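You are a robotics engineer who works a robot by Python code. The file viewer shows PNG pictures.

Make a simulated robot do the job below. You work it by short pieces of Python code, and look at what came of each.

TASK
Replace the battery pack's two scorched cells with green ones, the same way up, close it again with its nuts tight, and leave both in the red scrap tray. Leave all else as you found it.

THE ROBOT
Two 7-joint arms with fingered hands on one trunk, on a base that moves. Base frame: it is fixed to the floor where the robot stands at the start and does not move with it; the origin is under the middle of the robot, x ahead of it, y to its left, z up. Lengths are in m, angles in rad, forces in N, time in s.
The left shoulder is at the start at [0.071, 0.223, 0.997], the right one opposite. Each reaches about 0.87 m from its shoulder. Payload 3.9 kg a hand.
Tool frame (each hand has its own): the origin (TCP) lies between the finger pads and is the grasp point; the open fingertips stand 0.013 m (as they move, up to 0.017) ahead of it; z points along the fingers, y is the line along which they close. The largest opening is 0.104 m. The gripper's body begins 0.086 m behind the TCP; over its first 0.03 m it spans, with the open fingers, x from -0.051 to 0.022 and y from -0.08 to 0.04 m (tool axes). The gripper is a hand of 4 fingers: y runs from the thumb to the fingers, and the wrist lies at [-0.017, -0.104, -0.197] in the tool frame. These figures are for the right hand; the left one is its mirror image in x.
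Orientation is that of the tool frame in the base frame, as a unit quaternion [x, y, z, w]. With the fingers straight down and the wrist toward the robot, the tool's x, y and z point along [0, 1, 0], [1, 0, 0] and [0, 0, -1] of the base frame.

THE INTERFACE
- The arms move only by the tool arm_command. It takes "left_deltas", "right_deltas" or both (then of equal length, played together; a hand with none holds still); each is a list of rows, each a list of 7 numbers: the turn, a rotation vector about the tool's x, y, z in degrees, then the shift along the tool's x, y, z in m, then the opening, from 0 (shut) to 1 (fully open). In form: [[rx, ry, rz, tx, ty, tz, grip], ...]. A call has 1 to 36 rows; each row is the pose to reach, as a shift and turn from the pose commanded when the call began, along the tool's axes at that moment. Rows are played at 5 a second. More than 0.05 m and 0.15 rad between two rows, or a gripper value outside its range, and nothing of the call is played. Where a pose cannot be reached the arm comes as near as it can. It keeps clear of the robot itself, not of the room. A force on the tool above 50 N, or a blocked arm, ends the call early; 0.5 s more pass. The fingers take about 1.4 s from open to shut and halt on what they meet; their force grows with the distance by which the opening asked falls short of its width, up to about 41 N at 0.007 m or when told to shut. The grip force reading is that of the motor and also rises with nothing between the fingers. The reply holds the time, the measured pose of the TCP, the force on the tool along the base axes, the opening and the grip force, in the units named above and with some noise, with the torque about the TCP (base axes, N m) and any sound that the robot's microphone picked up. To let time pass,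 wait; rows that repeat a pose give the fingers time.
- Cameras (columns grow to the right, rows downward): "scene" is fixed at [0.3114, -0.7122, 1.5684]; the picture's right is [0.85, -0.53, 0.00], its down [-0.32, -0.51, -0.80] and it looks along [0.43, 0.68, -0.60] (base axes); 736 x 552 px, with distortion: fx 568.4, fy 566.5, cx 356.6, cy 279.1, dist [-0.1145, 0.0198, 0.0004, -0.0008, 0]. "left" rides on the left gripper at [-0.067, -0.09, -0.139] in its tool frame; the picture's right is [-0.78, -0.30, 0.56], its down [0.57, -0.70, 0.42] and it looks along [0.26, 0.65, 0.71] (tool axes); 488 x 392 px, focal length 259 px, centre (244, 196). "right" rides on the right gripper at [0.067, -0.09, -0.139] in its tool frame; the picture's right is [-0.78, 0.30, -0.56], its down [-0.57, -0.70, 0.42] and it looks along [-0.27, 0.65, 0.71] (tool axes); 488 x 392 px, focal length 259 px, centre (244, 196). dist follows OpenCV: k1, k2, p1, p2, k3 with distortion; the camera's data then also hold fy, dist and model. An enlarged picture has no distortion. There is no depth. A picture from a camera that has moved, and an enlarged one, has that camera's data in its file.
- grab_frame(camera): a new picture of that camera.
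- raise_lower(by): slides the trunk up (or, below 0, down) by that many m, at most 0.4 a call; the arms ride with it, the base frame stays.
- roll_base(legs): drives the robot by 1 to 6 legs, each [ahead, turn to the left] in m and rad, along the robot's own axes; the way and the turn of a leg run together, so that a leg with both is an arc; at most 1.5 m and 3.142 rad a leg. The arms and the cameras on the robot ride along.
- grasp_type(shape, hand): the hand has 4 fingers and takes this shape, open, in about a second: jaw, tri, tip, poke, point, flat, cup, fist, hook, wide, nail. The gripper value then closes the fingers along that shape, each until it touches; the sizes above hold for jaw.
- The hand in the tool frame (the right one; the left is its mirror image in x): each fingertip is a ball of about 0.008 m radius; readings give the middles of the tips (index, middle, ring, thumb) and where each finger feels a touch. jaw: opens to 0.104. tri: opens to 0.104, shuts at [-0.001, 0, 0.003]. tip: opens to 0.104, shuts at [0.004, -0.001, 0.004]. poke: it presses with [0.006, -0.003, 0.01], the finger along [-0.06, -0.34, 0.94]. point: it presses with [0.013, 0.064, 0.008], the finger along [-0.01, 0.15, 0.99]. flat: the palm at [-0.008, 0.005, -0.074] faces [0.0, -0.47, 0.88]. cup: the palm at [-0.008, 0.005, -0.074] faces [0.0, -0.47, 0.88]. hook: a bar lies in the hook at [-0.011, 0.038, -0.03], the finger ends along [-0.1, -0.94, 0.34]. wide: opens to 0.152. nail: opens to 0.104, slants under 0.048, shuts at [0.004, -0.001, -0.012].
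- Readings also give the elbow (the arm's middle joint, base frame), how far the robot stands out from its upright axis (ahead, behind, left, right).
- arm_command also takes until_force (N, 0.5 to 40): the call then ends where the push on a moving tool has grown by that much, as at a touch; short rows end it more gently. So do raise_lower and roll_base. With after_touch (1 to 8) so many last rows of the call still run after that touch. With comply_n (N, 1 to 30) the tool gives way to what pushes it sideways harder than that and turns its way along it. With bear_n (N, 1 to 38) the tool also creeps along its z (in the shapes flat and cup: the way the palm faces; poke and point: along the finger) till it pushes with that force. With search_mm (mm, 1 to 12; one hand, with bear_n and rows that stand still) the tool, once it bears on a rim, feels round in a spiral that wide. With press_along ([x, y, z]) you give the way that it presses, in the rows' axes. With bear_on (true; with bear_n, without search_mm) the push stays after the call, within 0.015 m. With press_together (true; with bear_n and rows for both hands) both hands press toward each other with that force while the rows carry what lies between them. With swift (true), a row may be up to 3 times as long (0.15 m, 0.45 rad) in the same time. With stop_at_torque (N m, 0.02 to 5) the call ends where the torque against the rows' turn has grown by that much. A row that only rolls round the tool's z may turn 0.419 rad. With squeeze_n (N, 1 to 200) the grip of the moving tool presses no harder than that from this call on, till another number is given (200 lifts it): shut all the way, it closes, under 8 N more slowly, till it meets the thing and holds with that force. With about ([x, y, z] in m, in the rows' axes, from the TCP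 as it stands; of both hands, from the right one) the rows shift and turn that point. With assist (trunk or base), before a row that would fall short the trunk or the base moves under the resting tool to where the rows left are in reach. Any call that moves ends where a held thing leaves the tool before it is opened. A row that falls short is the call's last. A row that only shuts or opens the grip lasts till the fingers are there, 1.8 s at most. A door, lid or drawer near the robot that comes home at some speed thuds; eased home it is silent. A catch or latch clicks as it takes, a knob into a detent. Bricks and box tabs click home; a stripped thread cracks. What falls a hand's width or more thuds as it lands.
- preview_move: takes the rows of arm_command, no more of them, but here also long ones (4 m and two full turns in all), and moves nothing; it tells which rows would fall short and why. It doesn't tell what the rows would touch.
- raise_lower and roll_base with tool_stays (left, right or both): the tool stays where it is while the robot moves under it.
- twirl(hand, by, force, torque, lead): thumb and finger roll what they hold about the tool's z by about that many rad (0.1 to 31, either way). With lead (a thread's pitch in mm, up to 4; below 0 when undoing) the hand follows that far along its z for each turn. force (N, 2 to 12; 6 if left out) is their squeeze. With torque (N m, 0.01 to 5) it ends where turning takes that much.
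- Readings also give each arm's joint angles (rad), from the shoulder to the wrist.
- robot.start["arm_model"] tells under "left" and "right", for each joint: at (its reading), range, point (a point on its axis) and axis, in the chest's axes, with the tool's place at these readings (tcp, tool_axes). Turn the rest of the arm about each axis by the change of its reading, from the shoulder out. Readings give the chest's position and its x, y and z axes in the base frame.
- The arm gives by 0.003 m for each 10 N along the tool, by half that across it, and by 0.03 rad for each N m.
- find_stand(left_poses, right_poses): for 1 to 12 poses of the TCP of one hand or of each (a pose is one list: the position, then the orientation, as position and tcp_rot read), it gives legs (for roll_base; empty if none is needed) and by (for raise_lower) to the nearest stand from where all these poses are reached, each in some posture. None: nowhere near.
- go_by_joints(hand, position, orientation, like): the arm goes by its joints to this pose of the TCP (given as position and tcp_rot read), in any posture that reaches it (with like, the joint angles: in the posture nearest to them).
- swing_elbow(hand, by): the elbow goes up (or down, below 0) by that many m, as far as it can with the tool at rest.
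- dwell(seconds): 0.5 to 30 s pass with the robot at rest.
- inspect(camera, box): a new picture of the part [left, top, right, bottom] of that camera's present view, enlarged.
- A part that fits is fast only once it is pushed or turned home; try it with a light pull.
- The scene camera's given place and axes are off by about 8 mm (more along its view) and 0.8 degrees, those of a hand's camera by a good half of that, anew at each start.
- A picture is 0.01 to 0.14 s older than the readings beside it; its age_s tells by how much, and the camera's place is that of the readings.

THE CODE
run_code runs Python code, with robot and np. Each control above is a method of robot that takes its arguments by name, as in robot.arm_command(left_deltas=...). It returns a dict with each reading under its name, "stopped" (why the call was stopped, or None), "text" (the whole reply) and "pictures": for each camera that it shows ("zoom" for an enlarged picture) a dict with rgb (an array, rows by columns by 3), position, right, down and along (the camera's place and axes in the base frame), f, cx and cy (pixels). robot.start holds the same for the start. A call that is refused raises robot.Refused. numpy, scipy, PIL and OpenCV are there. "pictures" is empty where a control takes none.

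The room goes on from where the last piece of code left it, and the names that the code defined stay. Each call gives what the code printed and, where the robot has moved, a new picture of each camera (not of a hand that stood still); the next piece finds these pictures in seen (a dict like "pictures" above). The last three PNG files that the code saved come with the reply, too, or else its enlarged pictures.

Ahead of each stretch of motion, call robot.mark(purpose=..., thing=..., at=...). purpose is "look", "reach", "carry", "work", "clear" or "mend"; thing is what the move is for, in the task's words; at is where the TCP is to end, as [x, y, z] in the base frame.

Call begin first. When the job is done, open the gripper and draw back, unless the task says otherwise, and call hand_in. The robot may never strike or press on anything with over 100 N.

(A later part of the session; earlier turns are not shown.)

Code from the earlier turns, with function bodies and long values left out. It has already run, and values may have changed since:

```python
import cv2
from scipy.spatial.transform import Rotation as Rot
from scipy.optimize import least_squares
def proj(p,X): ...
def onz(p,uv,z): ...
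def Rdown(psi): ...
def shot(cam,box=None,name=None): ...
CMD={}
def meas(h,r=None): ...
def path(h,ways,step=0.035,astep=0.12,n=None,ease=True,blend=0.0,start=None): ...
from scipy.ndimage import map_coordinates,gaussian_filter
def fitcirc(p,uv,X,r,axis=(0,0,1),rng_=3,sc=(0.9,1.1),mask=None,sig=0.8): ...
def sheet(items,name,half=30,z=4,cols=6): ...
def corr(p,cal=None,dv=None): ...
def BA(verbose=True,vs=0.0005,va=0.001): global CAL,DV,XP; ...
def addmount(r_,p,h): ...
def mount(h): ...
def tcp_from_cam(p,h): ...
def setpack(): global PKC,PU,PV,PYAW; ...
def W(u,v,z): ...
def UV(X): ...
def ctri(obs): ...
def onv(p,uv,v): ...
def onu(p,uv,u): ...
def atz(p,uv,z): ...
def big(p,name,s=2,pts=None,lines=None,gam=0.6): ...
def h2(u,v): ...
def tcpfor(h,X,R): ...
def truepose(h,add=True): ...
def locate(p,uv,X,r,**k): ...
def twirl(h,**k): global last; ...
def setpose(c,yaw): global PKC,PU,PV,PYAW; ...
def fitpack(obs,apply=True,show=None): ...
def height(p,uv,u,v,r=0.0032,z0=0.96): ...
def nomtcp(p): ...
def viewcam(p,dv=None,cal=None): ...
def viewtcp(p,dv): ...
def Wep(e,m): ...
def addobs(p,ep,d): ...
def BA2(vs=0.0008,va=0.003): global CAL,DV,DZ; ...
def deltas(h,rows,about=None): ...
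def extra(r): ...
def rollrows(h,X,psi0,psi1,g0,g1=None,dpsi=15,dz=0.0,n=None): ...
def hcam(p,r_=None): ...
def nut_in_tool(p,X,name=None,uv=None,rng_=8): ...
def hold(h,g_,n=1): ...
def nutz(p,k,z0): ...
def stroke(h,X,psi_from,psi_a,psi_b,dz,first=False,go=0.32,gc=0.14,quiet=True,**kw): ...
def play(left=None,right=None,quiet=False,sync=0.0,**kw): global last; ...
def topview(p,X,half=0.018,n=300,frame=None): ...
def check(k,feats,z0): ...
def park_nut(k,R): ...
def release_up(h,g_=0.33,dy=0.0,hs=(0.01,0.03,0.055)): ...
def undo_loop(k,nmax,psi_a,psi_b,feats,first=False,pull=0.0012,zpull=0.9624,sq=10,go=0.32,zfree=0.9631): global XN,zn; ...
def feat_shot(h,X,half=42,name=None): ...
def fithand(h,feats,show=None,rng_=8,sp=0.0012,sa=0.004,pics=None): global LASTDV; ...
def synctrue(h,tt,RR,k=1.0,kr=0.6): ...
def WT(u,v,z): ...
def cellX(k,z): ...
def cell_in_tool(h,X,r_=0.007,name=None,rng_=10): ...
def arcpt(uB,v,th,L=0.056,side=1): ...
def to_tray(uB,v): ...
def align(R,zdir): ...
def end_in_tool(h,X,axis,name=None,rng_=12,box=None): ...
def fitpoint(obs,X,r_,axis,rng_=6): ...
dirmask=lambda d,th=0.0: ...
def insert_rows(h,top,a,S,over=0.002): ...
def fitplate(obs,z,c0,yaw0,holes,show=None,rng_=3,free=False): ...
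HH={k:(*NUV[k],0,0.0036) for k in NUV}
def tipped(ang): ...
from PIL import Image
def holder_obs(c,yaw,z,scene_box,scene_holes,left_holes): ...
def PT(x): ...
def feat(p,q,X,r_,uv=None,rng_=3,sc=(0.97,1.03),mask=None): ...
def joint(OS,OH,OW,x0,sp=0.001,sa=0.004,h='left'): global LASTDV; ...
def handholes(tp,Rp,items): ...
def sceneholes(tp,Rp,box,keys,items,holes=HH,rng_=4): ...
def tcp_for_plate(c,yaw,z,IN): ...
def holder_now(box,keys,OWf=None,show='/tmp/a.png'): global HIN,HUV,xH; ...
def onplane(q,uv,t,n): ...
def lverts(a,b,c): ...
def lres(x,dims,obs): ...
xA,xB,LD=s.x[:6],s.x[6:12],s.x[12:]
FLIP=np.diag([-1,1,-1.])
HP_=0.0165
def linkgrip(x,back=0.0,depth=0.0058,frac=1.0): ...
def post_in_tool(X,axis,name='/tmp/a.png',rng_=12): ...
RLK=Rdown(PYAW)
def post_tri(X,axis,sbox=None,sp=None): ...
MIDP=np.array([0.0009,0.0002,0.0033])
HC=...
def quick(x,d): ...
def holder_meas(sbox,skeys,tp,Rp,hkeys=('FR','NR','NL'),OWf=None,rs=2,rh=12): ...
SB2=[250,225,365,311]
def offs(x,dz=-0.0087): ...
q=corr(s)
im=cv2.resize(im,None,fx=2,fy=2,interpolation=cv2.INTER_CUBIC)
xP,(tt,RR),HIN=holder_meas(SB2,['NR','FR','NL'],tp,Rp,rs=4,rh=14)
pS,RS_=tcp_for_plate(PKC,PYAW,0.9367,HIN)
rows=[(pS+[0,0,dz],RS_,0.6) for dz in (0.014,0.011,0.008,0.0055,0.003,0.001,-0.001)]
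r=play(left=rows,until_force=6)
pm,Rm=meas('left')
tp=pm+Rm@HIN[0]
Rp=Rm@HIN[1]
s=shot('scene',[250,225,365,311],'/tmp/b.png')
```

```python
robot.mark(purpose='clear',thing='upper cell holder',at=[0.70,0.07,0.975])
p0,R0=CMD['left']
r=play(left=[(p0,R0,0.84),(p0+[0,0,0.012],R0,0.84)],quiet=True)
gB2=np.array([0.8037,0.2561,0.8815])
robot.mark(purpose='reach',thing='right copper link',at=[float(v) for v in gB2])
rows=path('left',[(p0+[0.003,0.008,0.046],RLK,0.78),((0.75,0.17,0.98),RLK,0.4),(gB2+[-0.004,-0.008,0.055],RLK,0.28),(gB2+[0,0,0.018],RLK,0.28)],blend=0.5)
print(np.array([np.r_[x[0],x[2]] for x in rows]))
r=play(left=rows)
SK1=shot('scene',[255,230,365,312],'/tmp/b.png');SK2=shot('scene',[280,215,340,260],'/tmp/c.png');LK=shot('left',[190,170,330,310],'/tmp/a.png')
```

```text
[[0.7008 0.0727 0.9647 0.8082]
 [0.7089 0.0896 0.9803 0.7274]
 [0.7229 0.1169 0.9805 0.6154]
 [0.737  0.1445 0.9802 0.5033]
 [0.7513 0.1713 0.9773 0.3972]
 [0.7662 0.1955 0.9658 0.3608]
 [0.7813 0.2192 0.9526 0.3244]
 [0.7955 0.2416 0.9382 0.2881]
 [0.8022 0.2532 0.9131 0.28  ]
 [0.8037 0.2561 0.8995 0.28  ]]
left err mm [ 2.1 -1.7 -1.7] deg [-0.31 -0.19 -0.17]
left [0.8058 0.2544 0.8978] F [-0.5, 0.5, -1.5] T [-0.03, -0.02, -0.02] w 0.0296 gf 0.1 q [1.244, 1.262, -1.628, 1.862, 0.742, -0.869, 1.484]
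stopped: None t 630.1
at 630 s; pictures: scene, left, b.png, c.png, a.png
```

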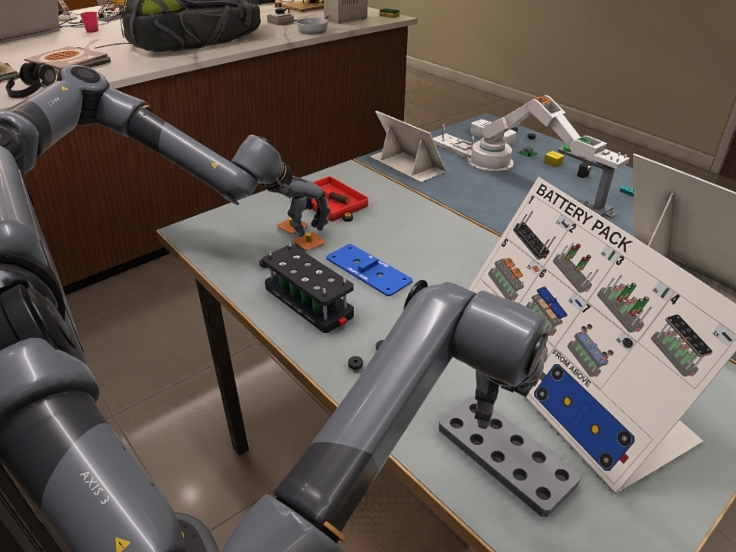

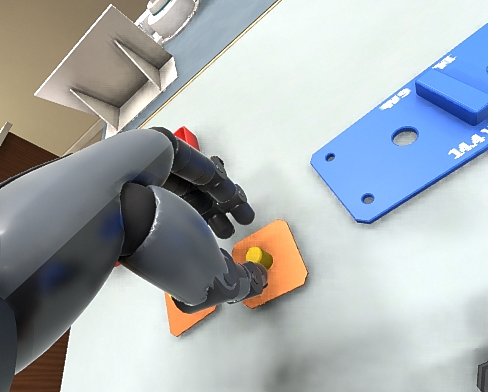

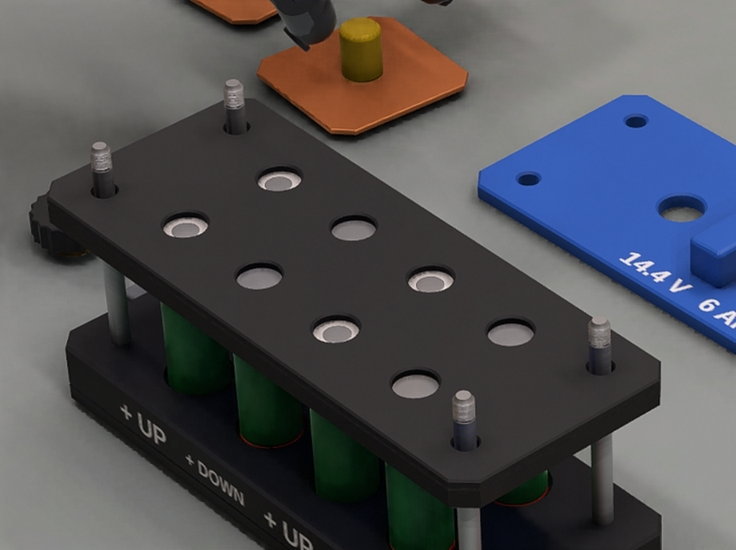

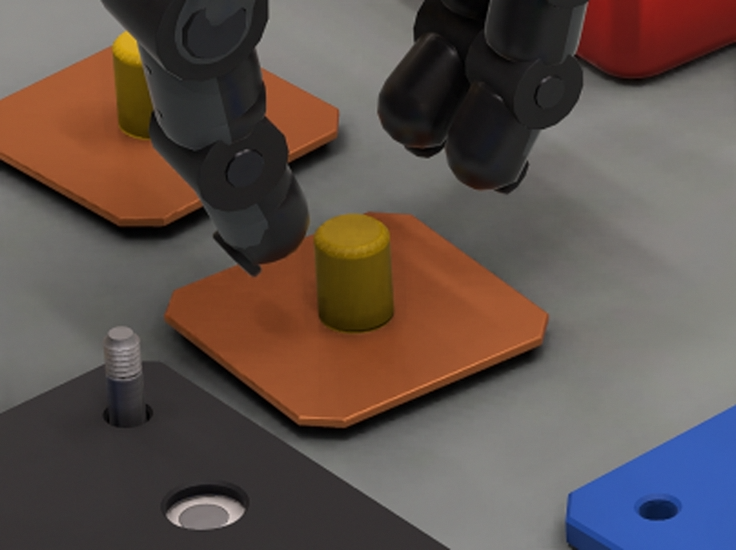

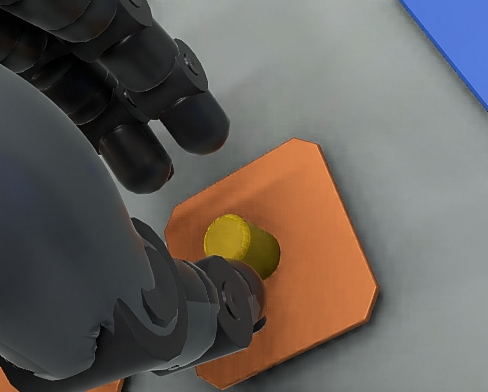

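```python
fitpack([(SK1,{'sNL':None,'sFL':None,'sNR':None,'sFR':None})],apply=False,show='/tmp/b.png')
qS=corr(SK1);items=[]
for k,m in HC.items():
    X=W(m[0],m[1],0.9375);c,rr,Q=fitcirc(qS,proj(qS,X),X,0.0062,rng_=3,sc=(0.95,1.05));items.append((SK1,c,Q))
    print(k,((np.array(UV(onz(qS,c,0.9375)))[:2]-m[:2])*1000).round(1),'%.4f'%rr,end=' | ')
sheet(items,'/tmp/c.png',half=35,z=3,cols=4)
def linkfit(obs,x0,level=False):
    if level:
        s=least_squares(lambda y:lres(np.r_[y,0,0],LD,obs),x0[:4],x_scale=[1e-3,1e-3,1,1e-3],loss='soft_l1',f_scale=0.4);x=np.r_[s.x,0,0]
    else:
        s=least_squares(lambda y:lres(y,LD,obs),x0,x_scale=[1e-3,1e-3,1,1e-3,1,1],loss='soft_l1',f_scale=0.4);x=s.x
    print('\nlink',x,s.fun.round(1));return x
qH=hcam(LK)
obs=[(corr(SK2),{'Ln':(173,290),'Nl':(167,313),'Nr':(302,417),'Rn':(343,420),'Rf':(543,337),'Fr':(548,315),'Fl':(412,213),'P':(353,231)}),
     (qH,{'Fl':(174,210),'Lf':(164,233),'Fr':(294,138),'Rf':(318,143),'Rn':(376,288),'Nr':(366,319),'P':(224,236)})]
xB3=linkfit(obs,np.r_[0.8037,0.256,10,0.867,0,0],True)
t,R=PT(xB3);Xs,tt,RR=post_tri(t+R[:,2]*HP_,R[:,2],sp=SK2)
```

```text
pack [ 0.6992  0.0682 10.4293] moved mm [ 0.  -0.1] deg -0.04 res [ 0.1 -0.  -0.1  0.  -0.   0.   0.  -0. ]
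c00 [ 1.9 -1.1] 0.0063 | c01 [ 1.9 -1. ] 0.0064 | c10 [ 1.8 -1. ] 0.0064 | c11 [ 1.8 -1. ] 0.0063 | c20 [ 1.7 -1.2] 0.0064 | c21 [ 1.7 -1. ] 0.0063 | c30 [ 1.6 -1. ] 0.0064 | c31 [ 1.6 -1. ] 0.0064 | 
link [0.8039 0.2557 5.5261 0.8655 0.     0.    ] [-0.1  0.2 -0.5 -0.2 -0.2  0.2 -0.5  0.1 -1.3  0.4 -1.   0.5 -1.5  0.6 -0.8  0.7 -0.7 -1.8 -0.7 -2.   0.4 -1.4 -0.4 -1.2  0.2 -1.4  0.  -1.9 -0.1 -0.4]
post [0.8032 0.2549 0.8834] gap [0.0007 0.0007] in tool [ 0.7 -2.4 14.1] tcp-cmd [ 2.  -1.4 -2.1]
at 630 s; pictures: b.png, c.png, a.png
```

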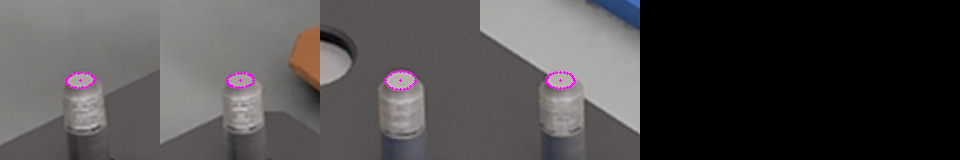

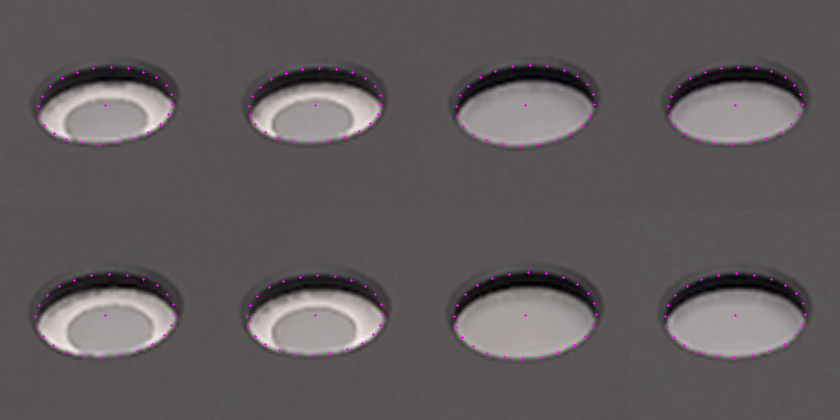

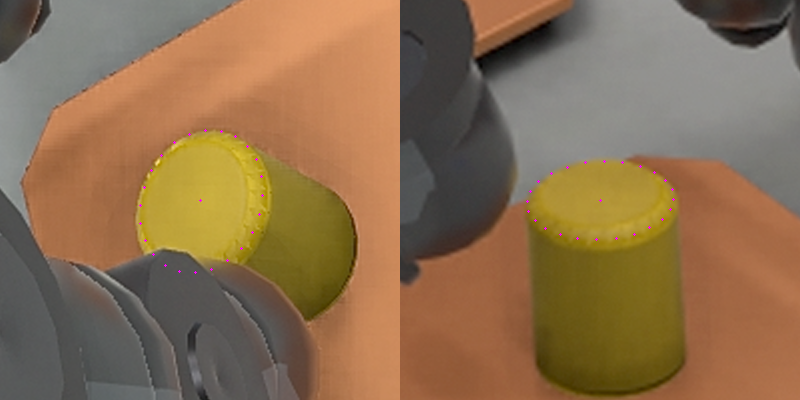

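```python
def lmodel(k):
    return np.array([0,0,LD[3]]) if k=='P' else np.r_[lverts(*LD[:3])[k],0]
def linkjoint(S,sd,H,hd,x0,level=True,z=None,sp=0.0012):
    qs=corr(S);t,R=nomtcp(H);t2,R2=meas('left');d0=np.r_[(t2-t)*0.6,Rot.from_matrix(R2@R.T).as_rotvec()*0.5]
    def f(y):
        x=y[:6];o=[lres(x,LD,[(qs,sd),(viewcam(H,y[6:]),hd)])/0.3,(y[6:]-d0)/np.array([sp]*3+[0.004]*3)]
        if level:o.append(x[4:6]/0.05)
        if z is not None:o.append([(x[3]-z)/0.0004])
        return np.concatenate(o)
    s=least_squares(f,np.r_[x0,d0],x_scale=[1e-3,1e-3,1,1e-3,1,1]+[1e-3]*6,loss='soft_l1',f_scale=1.5)
    tt,RR=viewtcp(H,s.x[6:]);t,R=PT(s.x[:6]);n=2*(len(sd)+len(hd))
    IN=(RR.T@(t-tt),RR.T@R)
    print('link',s.x[:6],'res',(s.fun[:n]*0.3).round(1),'prior',s.fun[n:].round(1));print('tcp',tt,'-cmd',((tt-CMD['left'][0])*1000).round(1),'link in tool',(IN[0]*1000).round(1),Rot.from_matrix(IN[1]@FLIP).as_rotvec(degrees=True).round(1))
    return s.x[:6],(tt,RR),IN
xB3,(tt,RR),IN=linkjoint(SK2,obs[0][1],LK,obs[1][1],xB3,z=0.8665)
```

```text
link [ 0.8041  0.2545  5.4941  0.8664 -0.0103 -0.0028] res [ 0.6 -0.2  0.2 -0.5  0.4 -0.1  0.2 -0.2 -0.6  0.1 -0.3  0.2 -0.8  0.3 -0.1  0.4 -0.4 -0.3 -0.3 -0.5  0.6  0.  -0.2  0.3  0.3  0.1  0.1 -0.4  0.   1. ] prior [ 1.  -1.5  1.5  0.8 -0.8 -0.3 -0.2 -0.1 -0.3]
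tcp [0.8068 0.2529 0.8992] -cmd [ 3.1 -3.2 -0.3] link in tool [ 2.1 -2.6 32.8] [0.3 0.1 4.6]
at 630 s; pictures: none, as the robot has not moved
```

```python
Rg=Rdown(xB3[2]);pg=np.r_[xB3[:2],0.8777]-Rg@MIDP
synctrue('left',tt,RR,0.35,0.3)
r=play(left=path('left',[(pg,Rg,0.24)],n=3))
pm,Rm=meas('left');print('post in tool by reading',(Rm.T@(np.r_[xB3[:2],0.8777]-pm)*1000).round(1))
Xs,tt,RR=post_in_tool(np.r_[xB3[:2],0.8830],np.array([0,0,1.]))
```

```text
left err mm [-0.9 -0.7 -1.6] deg [ 0.   -0.   -0.06]
left [0.803  0.2529 0.8794] F [-0.7, -0.9, -0.2] T [-0.02, 0.01, 0.01] w 0.0232 gf 0.1 q [1.215, 1.257, -1.637, 1.84, 0.719, -0.792, 1.417]
stopped: None t 631.2
post in tool by reading [1.5 1.2 1.7]
post seen [0.8032 0.2554 0.883 ] r 0.0069 diff mm [-0.9  0.8  0. ] in tool [ 1.8 -0.1 -3.3] tcp-cmd [-0.5  0.  -1.3]
at 631 s; pictures: scene, left, a.png
```

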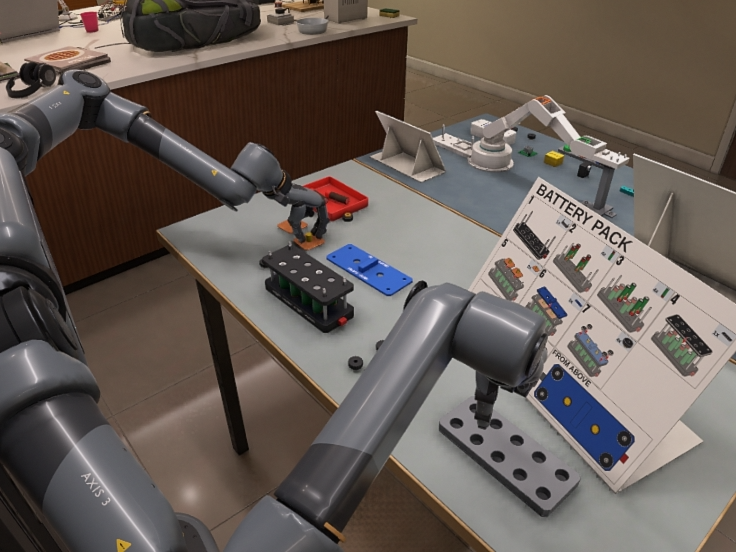

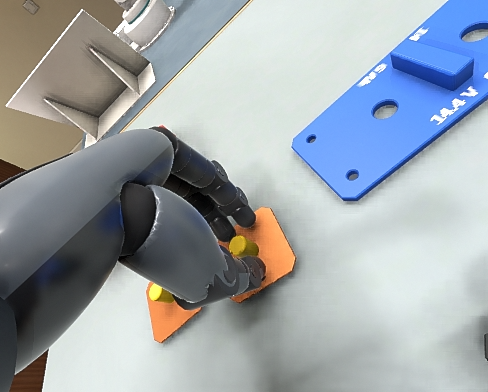

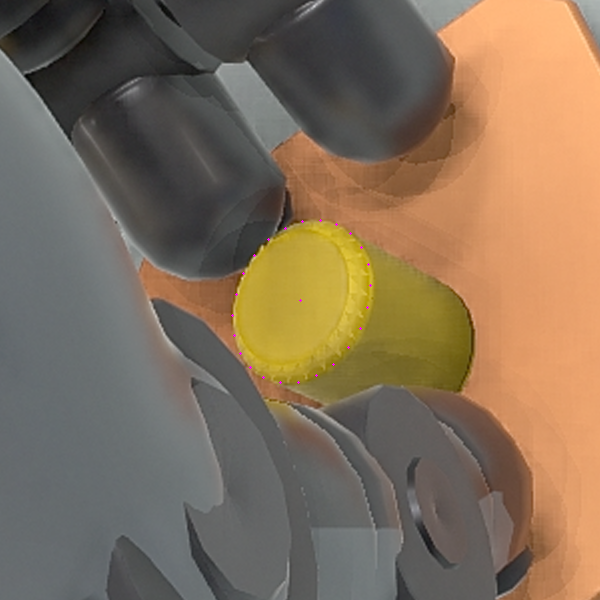

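```python
p0,R0=CMD['left'];p1=p0+R0@np.array([0.0007,0,-0.0004])
r=play(left=[(p1,R0,0.2),(p1,R0,0.03)],squeeze_n=9);print(r.get('left_touch'))
assert r.get('left_touch') and r['left_touch'][3] is not None and (r['left_touch'][0] or r['left_touch'][1])
LIN=(np.array([0.0012,-0.0002,0.0135]),FLIP.copy())
def carry_link(u):
    pT,RT=tcp_for_plate(W(u,0,0),PYAW,0.9485,LIN)
    robot.mark(purpose='carry',thing='right copper link' if u>0 else 'left copper link',at=[float(v) for v in pT-[0,0,0.009]])
    p0,R0=CMD['left'];d=pT-p0;d[2]=0;L=np.linalg.norm(d);d/=L
    rows=[(p0+[0,0,0.006],R0,0.03)]
    rows+=path('left',[(np.r_[(p0+d*0.015)[:2],0.94],RT,None),(np.r_[(p0+d*0.06)[:2],0.982],RT,None),(np.r_[(pT-d*0.025)[:2],0.982],RT,None),(pT+[0,0,0.004],RT,None)],step=0.033,blend=0.6,start=rows[-1][:2])
    rows+=[(pT,RT,0.03)]
    print(np.array([x[0] for x in rows]))
    r=play(left=rows)
    if r['stopped']:CMD['left']=meas('left')
    print(r.get('left_touch'));return r
r=carry_link(0.0339)
SK3=shot('scene',[285,240,350,289],'/tmp/b.png');LK3=shot('left',[190,170,350,320],'/tmp/a.png')
```

```text
left err mm [-1.2  1.  -1. ] deg [ 0.   -0.   -0.06]
left [0.8027 0.2553 0.8804] F [-1.3, 0.5, 0.2] T [0.01, 0.01, -0.02] w 0.0066 gf 7.2 q [1.215, 1.262, -1.635, 1.841, 0.721, -0.791, 1.415]
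stopped: None t 632.9
>> left_touch: [[-0.004, 0.0049, 0.0038], [0.0057, 0.0047, 0.0026], -, [0.0012, -0.0062, 0.0029]]
[[-0.004, 0.0049, 0.0038], [0.0057, 0.0047, 0.0026], None, [0.0012, -0.0062, 0.0029]]
[[0.8039 0.2543 0.8874]
 [0.8019 0.2498 0.9048]
 [0.798  0.2411 0.9329]
 [0.7908 0.2249 0.956 ]
 [0.7816 0.2042 0.9749]
 [0.7705 0.1793 0.982 ]
 [0.7583 0.1518 0.982 ]
 [0.7461 0.1243 0.982 ]
 [0.7338 0.0969 0.982 ]
 [0.7217 0.0695 0.9815]
 [0.7104 0.0442 0.9733]
 [0.7058 0.0338 0.966 ]
 [0.7058 0.0338 0.962 ]]
left err mm [-2.7  1.4 -0.2] deg [-0.22 -0.26  0.08]
left [0.7031 0.0352 0.9618] F [-0.7, 0.3, -0.7] T [-0.01, 0.0, 0.0] w 0.0061 gf 9.3 q [1.433, 0.918, -1.566, 2.155, 0.796, -1.417, 1.871]
stopped: None t 635.9
>> left_touch: [[-0.0044, 0.0057, 0.0041], [0.0065, 0.0042, 0.0026], -, [0.0007, -0.0055, 0.0038]]
[[-0.0044, 0.0057, 0.0041], [0.0065, 0.0042, 0.0026], None, [0.0007, -0.0055, 0.0038]]
at 636 s; pictures: scene, left, b.png, a.png
```

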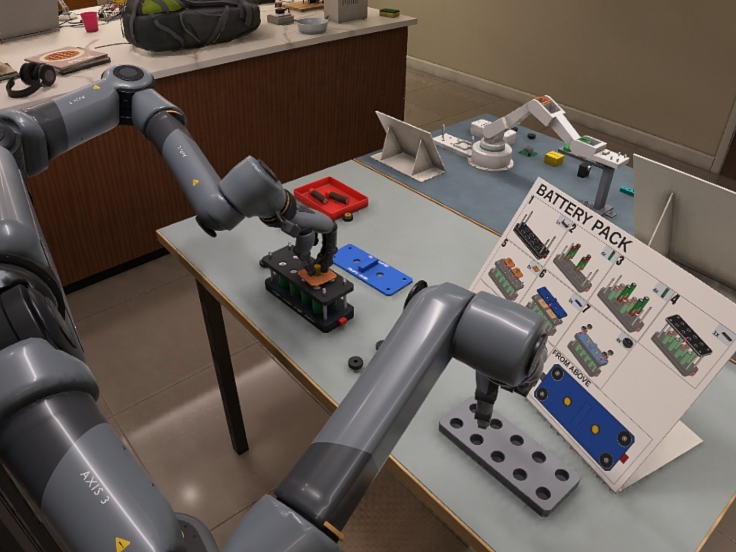

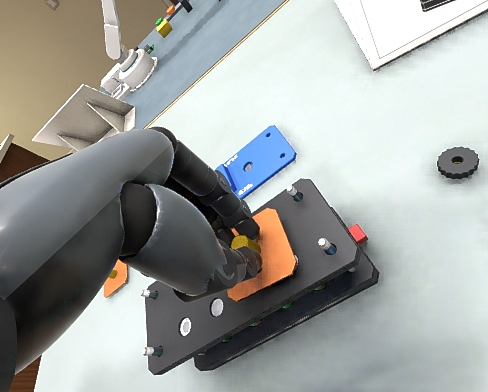

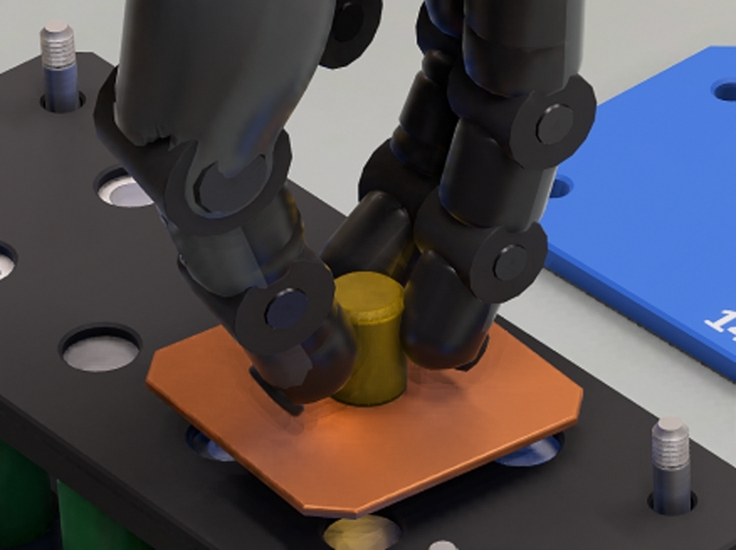

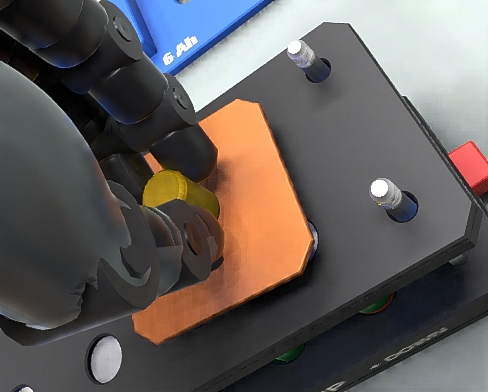

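```python
tt,RR=fithand('left',['sNR','sFR','sNL','sFL'],show='/tmp/c.png',rng_=12)
def link_over(S,sd,H,hd,u):
    x0=np.r_[W(u,0,0)[:2],PYAW,0.948,0,0]
    x=linkfit([(corr(S),sd),(viewcam(H,LASTDV),hd)],x0);t,R=PT(x)
    X=t+R@np.array([0,0,-0.0055]);print('offset u,v mm',((np.array(UV(X))[:2]-[u,0])*1000).round(1),'yaw %.1f'%(x[2]-PYAW))
    IN=(RR.T@(t-tt),RR.T@R);print('in tool',(IN[0]*1000).round(1),Rot.from_matrix(IN[1]@FLIP).as_rotvec(degrees=True).round(1));return x,IN
xl,LIN=link_over(SK3,{'Ln':(154,352),'Nl':(147,377),'Nr':(305,506),'Rn':(354,509),'Rf':(577,416),'Fr':(582,390),'P':(367,291)},LK3,{'Fr':(238,99),'Rf':(259,103),'Rn':(313,245),'Nr':(303,272),'Nl':(157,342),'Ln':(135,330),'P':(163,189)},0.0339)
```

```text
true tcp [0.7042 0.0344 0.9635] - cmd mm [-1.5  0.6  1.5] deg [ 0.07 -0.13  0.03] - reading [ 1.1 -0.8  1.7] res mm [ 0.   -0.05  0.05  0.04 -0.01 -0.04 -0.04  0.04]

link [ 0.7042  0.0353  6.0952  0.948  -0.2945  1.9229] [ 0.4 -0.2  0.1 -0.2  0.4  0.  -0.2  0.2 -0.8 -0.2 -0.6 -0.1 -0.9  0.5  0.5 -0.1  0.2  0.1 -0.  -1.3 -0.2 -0.9 -0.5 -0.1  0.4  0.   0.1  1.1]
offset u,v mm [-0.6 -1.2] yaw -4.4
in tool [ 0.9  0.1 15.5] [ 2.1 -0.1  4.4]
at 636 s; pictures: c.png
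```

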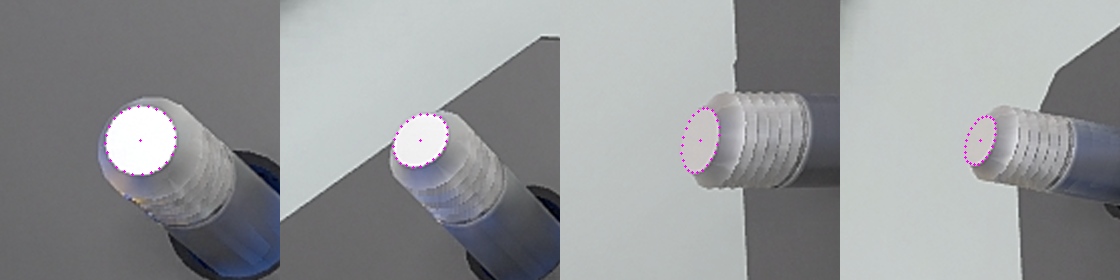

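```python
LDM=np.array([0.028,0.0275,0.005,0.002])
def copper(p):
    a=gaussian_filter(p['rgb'].astype(float),(0.8,0.8,0));return (a[...,0]-a[...,1])/(a.sum(2)+40)
def outline(x,dm,q,ts):
    t,R=PT(x);V=list(lverts(*dm[:3]).values());out=[]
    for i in range(8):
        A,B=np.r_[V[i],0],np.r_[V[(i+1)%8],0];n=np.cross(B-A,[0,0,1]);n/=np.linalg.norm(n)
        dz=-dm[3] if (R@n)@(q['position']-(t+R@(A+B)/2))>0 else 0
        for s_ in (ts if np.linalg.norm(B-A)>0.02 else [0.4,0.6]):
            X=t+R@(A+(B-A)*s_+[0,0,dz]);out.append((X,R@(B-A)))
    return out
def linkedge(views,x0,freedim=False,level=False,w=7,name='/tmp/a.png'):
    global LDM
    ts=np.linspace(0.06,0.94,14);x=np.array(x0,float);dm=LDM.copy()
    for it in range(3):
        O=[];ims=[]
        for p,q in views:
            cm=copper(p);im=p['rgb'].copy();ww=(w if it==0 else 4)*(2 if p['cam']=='scene' else 1)
            for j,(X,T) in enumerate(outline(x,dm,q,ts)):
                u=proj(q,X);tv=proj(q,X+T*0.01)-u;tv/=np.linalg.norm(tv);n=np.array([tv[1],-tv[0]])
                if n@(u-proj(q,PT(x)[0]))<0:n=-n
                ss=np.arange(-ww-3,ww+3.01,0.25);P=u+ss[:,None]*n
                if P.min()<0 or P[:,0].max()>cm.shape[1]-1 or P[:,1].max()>cm.shape[0]-1:continue
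                v=map_coordinates(cm,[P[:,1],P[:,0]],order=1);vi,vo=v[:10].mean(),v[-10:].mean()
                if vi<0.09 or vo>0.06 or v[:10].min()<0.07:continue
                k=np.argmax(v<(vi+vo)/2);O.append((q,j,P[k],n));cv2.circle(im,tuple(int(round(a)) for a in P[k]),1,(0,255,255),-1)
            ims.append(cv2.resize(im,(736,552)))
        def f(y):
            d=y[6:] if freedim else dm;C={id(q):outline(y[:6],d,q,ts) for p,q in views}
            o=[(proj(q,C[id(q)][j][0])-P)@n*np.linalg.norm(C[id(q)][j][0]-q['position'])/q['f']/0.00015 for q,j,P,n in O]
            return np.r_[o,y[4:6]/(0.02 if level else 3)]
        s=least_squares(f,np.r_[x,dm] if freedim else x,x_scale=([1e-3,1e-3,1,1e-3,1,1]+[1e-3]*4)[:10 if freedim else 6],loss='cauchy',f_scale=1.5);x=s.x[:6]
        if freedim:dm=s.x[6:]
    if freedim:LDM=dm
    print('link',x,'dims',dm,'n',len(O),'med res mm %.2f'%(np.median(abs(s.fun))*0.15));Image.fromarray(np.hstack(ims)).save(name);return x
xl=linkedge([(SK3,corr(SK3)),(LK3,viewcam(LK3,LASTDV))],xl,freedim=True)
def link_off(x,u):
    t,R=PT(x);X=t+R@np.array([0,0,-0.0055]);print('offset u,v mm',((np.array(UV(X))[:2]-[u,0])*1000).round(1),'yaw %.1f'%(x[2]-PYAW))
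    IN=(RR.T@(t-tt),RR.T@R);print('in tool',(IN[0]*1000).round(1),Rot.from_matrix(IN[1]@FLIP).as_rotvec(degrees=True).round(1));return IN
LIN=link_off(xl,0.0339)
```

```text
Traceback (most recent call last):
  File "code156", line 37, in <module>
    xl=linkedge([(SK3,corr(SK3)),(LK3,viewcam(LK3,LASTDV))],xl,freedim=True)
  File "code156", line 33, in linkedge
    s=least_squares(f,np.r_[x,dm] if freedim else x,x_scale=([1e-3,1e-3,1,1e-3,1,1]+[1e-3]*4)[:10 if freedim else 6],loss='cauchy',f_scale=1.5);x=s.x[:6]
  File "code156", line 31, in f
    o=[(proj(q,C[id(q)][j][0])-P)@n*np.linalg.norm(C[id(q)][j][0]-q['position'])/q['f']/0.00015 for q,j,P,n in O]
               ~~~~~~~~^^^
IndexError: list index out of range
at 636 s; pictures: none, as the robot has not moved
```

```python
def outline(x,dm,q,ts):
    t,R=PT(x);V=list(lverts(*dm[:3]).values());out=[]
    for i in range(8):
        A,B=np.r_[V[i],0],np.r_[V[(i+1)%8],0];n=np.cross(B-A,[0,0,1]);n/=np.linalg.norm(n)
        dz=-dm[3] if (R@n)@(q['position']-(t+R@(A+B)/2))>0 else 0
        for s_ in (ts if i%2==1 else [0.3,0.5,0.7]):
            X=t+R@(A+(B-A)*s_+[0,0,dz]);out.append((X,R@(B-A)))
    return out
cm=copper(SK3);print(cm[440,400],cm[500,100],cm[350,370],copper(LK3)[250,270])
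xl=linkedge([(SK3,corr(SK3)),(LK3,viewcam(LK3,LASTDV))],xl,freedim=True)
def link_off(x,u):
    t,R=PT(x);X=t+R@np.array([0,0,-0.0055]);print('offset u,v mm',((np.array(UV(X))[:2]-[u,0])*1000).round(1),'yaw %.1f'%(x[2]-PYAW))
    IN=(RR.T@(t-tt),RR.T@R);print('in tool',(IN[0]*1000).round(1),Rot.from_matrix(IN[1]@FLIP).as_rotvec(degrees=True).round(1));return IN
LIN=link_off(xl,0.0339)
```

```text
0.22319930640416735 0.02015122214504011 0.10606035894580115 0.19166502786474485
link [ 0.7049  0.0361  6.0408  0.9469 -0.2047  2.581 ] dims [0.0283 0.0283 0.0064 0.0009] n 95 med res mm 0.07
offset u,v mm [-1.3 -0.5] yaw -4.4
in tool [ 1.6  0.9 16.7] [2.7 0.1 4.5]
at 636 s; pictures: a.png
```

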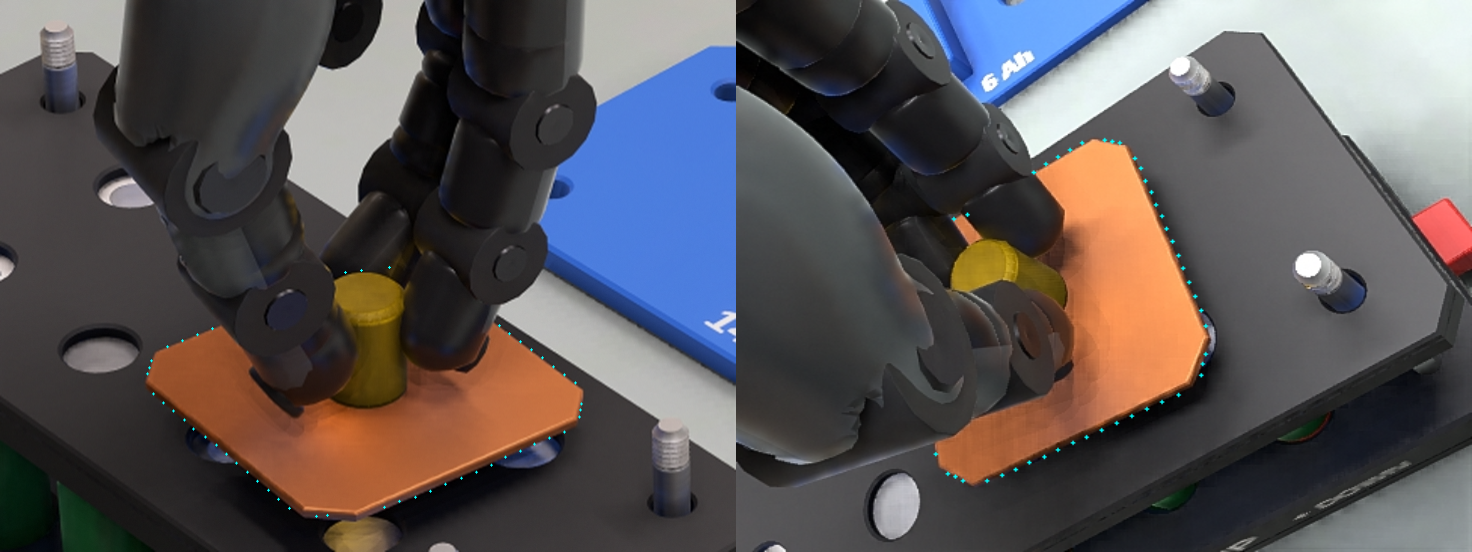

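```python
LIN=(np.array([0.0013,0.0006,0.0162]),Rot.from_rotvec([2.4,0,4.45],degrees=True).as_matrix()@FLIP)
def seat_link(u,k=0.6):
    pS,RS_=tcp_for_plate(W(u,0,0),PYAW,0.9396,LIN);synctrue('left',tt,RR,k,0.6)
    rows=[(pS+[0,0,dz],RS_,0.03) for dz in (0.0065,0.0045,0.0025,0.0005,-0.0015)]
    r=play(left=rows,until_force=2.5);print(r.get('left_touch'),pS);return r
r=seat_link(0.0339)
SK3=shot('scene',[285,240,350,289],'/tmp/b.png');LK3=shot('left',[190,170,350,320])
tt,RR=fithand('left',['sNR','sFR','sNL','sFL'],rng_=12)
xl=linkedge([(SK3,corr(SK3)),(LK3,viewcam(LK3,LASTDV))],np.r_[W(0.0339,0,0)[:2],PYAW,0.94,0,0],w=9);_=link_off(xl,0.0339)
```

```text
left err mm [0.9 0.7 0.3] deg [-0.11 -0.14 -0.29]
left [0.7054 0.0341 0.9546] F [-0.4, -0.2, 1.1] T [-0.01, -0.01, -0.01] w 0.006 gf 8.7 q [1.422, 0.873, -1.597, 2.138, 0.74, -1.475, 1.972]
stopped: None t 637.3
>> left_touch: [[-0.0039, 0.0053, 0.0038], [0.0058, 0.0052, 0.0026], -, [0.0005, -0.0057, 0.0034]]
[[-0.0039, 0.0053, 0.0038], [0.0058, 0.0052, 0.0026], None, [0.0005, -0.0057, 0.0034]] [0.7045 0.0334 0.9558]
true tcp [0.7052 0.0331 0.9547] - cmd mm [ 0.7 -0.3  0.4] deg [ 0.64 -0.69 -0.17] - reading [-0.2 -1.   0.1] res mm [-0.11 -0.11  0.13  0.15  0.5   0.36 -0.79 -1.  ]
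link [ 0.7067  0.0355 10.7603  0.9378  0.2466  0.1508] dims [0.0283 0.0283 0.0064 0.0009] n 85 med res mm 0.06
offset u,v mm [-0.3  1.4] yaw 0.3
in tool [ 1.8  1.1 17. ] [ 3.3 -0.2  4. ]
at 637 s; pictures: scene, left, b.png, a.png
```

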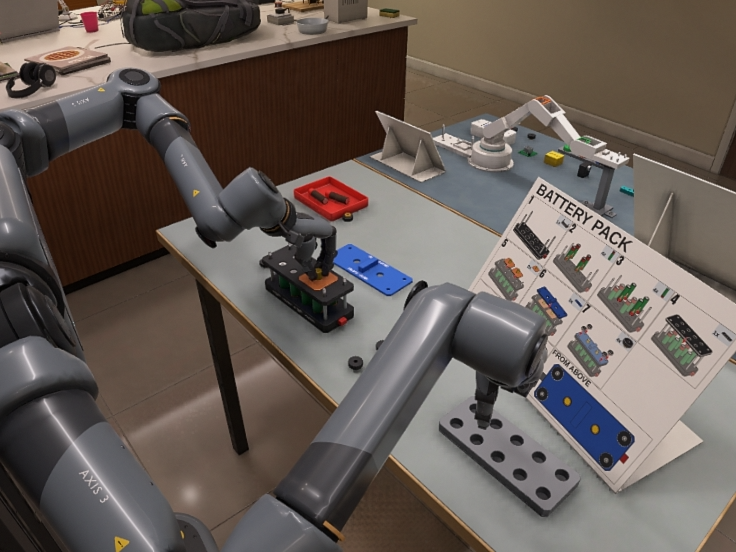

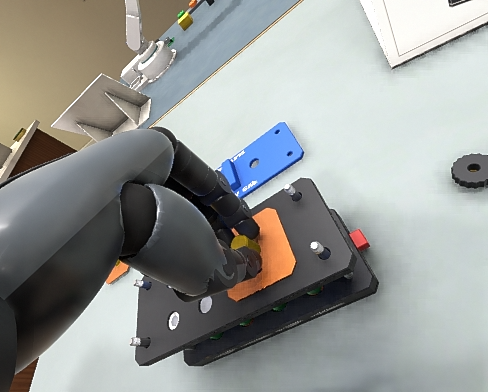

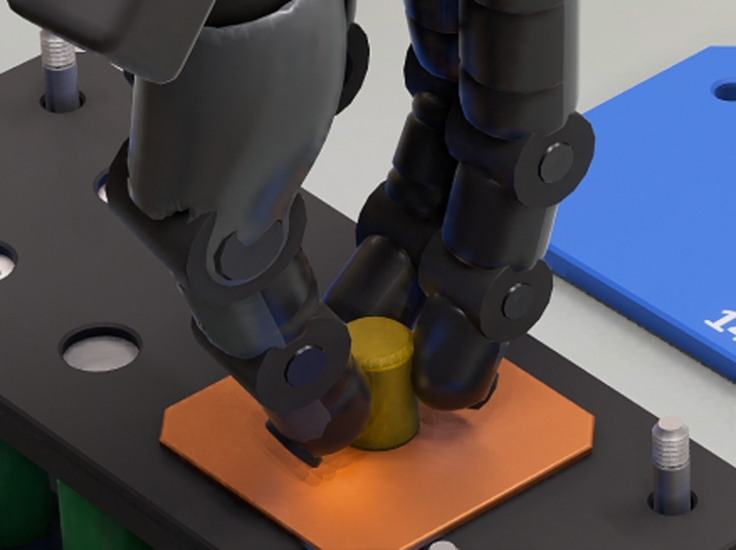

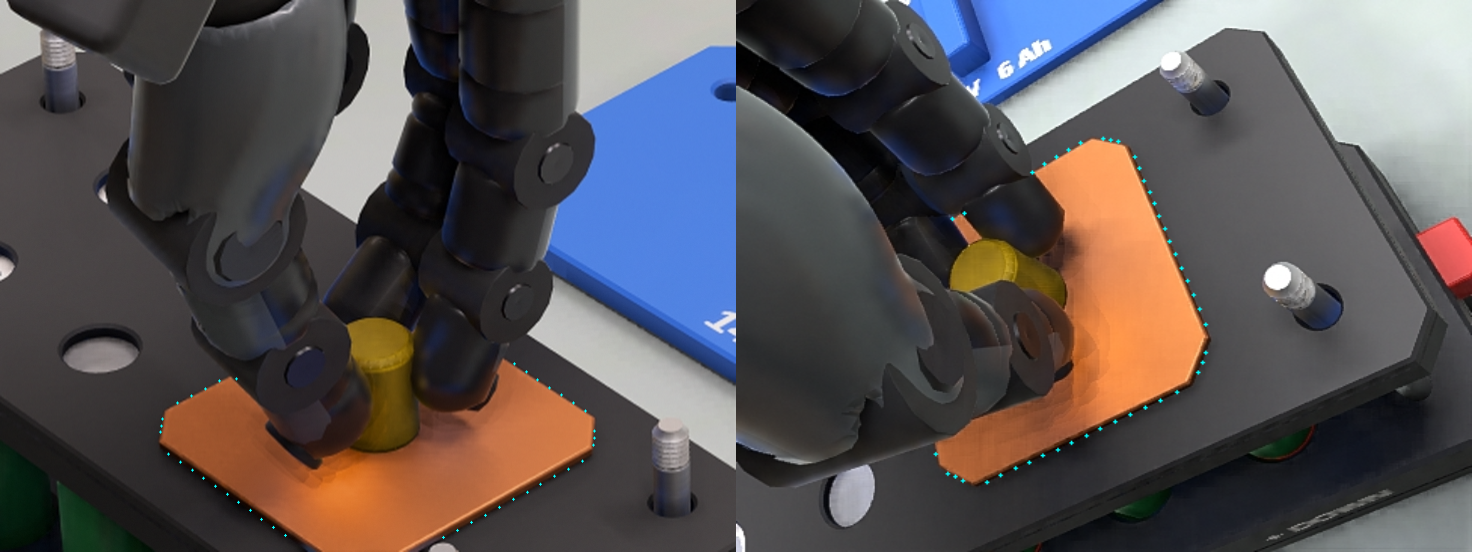

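```python
robot.mark(purpose='clear',thing='right copper link',at=[0.705,0.035,0.98])
p0,R0=CMD['left']
r=play(left=[(p0,R0,0.26),(p0+[0,0,0.010],R0,0.26)],quiet=True)
obs=[(corr(SK2),{'Nr':(120,219),'Rn':(161,221),'Rf':(337,130),'Fr':(338,108)})]
sA=least_squares(lambda y:lres(np.r_[y,0.8665,0,0],LD,obs),[0.803,0.335,8],x_scale=[1e-3,1e-3,1]);print(sA.x,sA.fun.round(1))
xA3=np.r_[sA.x,0.8665,0,0];Rg=Rdown(xA3[2]);gA3=np.r_[xA3[:2],0.8777]-Rg@MIDP
robot.mark(purpose='reach',thing='left copper link',at=[float(v) for v in gA3])
rows=path('left',[(p0+[0.004,0.01,0.03],RLK,0.27),((0.745,0.16,0.982),RLK,0.28),(gA3+[-0.006,-0.018,0.055],Rg,0.28),(gA3+[0,0,0.024],Rg,0.28)],blend=0.5)
rows+=[(gA3+[0,0,0.018],Rg,0.28)]
print(np.array([np.r_[x[0],x[2]] for x in rows]))
r=play(left=rows)
SK1=shot('scene',[255,230,365,312],'/tmp/b.png');SK2=shot('scene',[265,200,325,245]);LK=shot('left',[190,170,330,310])
H=hcam(LK);xA4=linkedge([(SK2,corr(SK2)),(LK,H)],xA3,level=True,w=10)
Xs,tt,RR=post_in_tool(np.r_[xA4[:2],0.8830],np.array([0,0,1.]),name='/tmp/c.png')
```

```text
[ 0.8042  0.335  12.6264] [ 0.5 -0.3  0.1 -0.7 -0.4  0.3 -0.2  0.7]
[[0.7078 0.0422 0.9774 0.2675]
 [0.7162 0.068  0.9838 0.2721]
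 [0.7258 0.0987 0.9832 0.2747]
 [0.7354 0.1293 0.9826 0.2774]
 [0.7451 0.1598 0.9807 0.28  ]
 [0.755  0.1894 0.9733 0.28  ]
 [0.765  0.2187 0.9647 0.28  ]
 [0.775  0.248  0.9561 0.28  ]
 [0.785  0.2774 0.9474 0.28  ]
 [0.7948 0.3062 0.9381 0.28  ]
 [0.8018 0.3269 0.9173 0.28  ]
 [0.8042 0.3341 0.905  0.28  ]
 [0.8042 0.3341 0.899  0.28  ]]
left err mm [ 2.6  0.3 -3.2] deg [-0.18  0.14 -0.45]
left [0.8068 0.3344 0.8958] F [0.1, 0.1, 0.7] T [-0.01, 0.02, 0.03] w 0.0299 gf 0.0 q [1.227, 1.382, -1.646, 1.81, 0.812, -0.752, 1.372]
stopped: None t 642.3
link [ 0.8045  0.3361 13.745   0.8652  0.5464  0.0025] dims [0.0283 0.0283 0.0064 0.0009] n 95 med res mm 0.05
post seen [0.8034 0.3372 0.883 ] r 0.0069 diff mm [-1.1  1.   0. ] in tool [ 3.3 -2.7 13.1] tcp-cmd [ 2.6  0.4 -2.9]
at 642 s; pictures: scene, left, b.png, a.png, c.png
```

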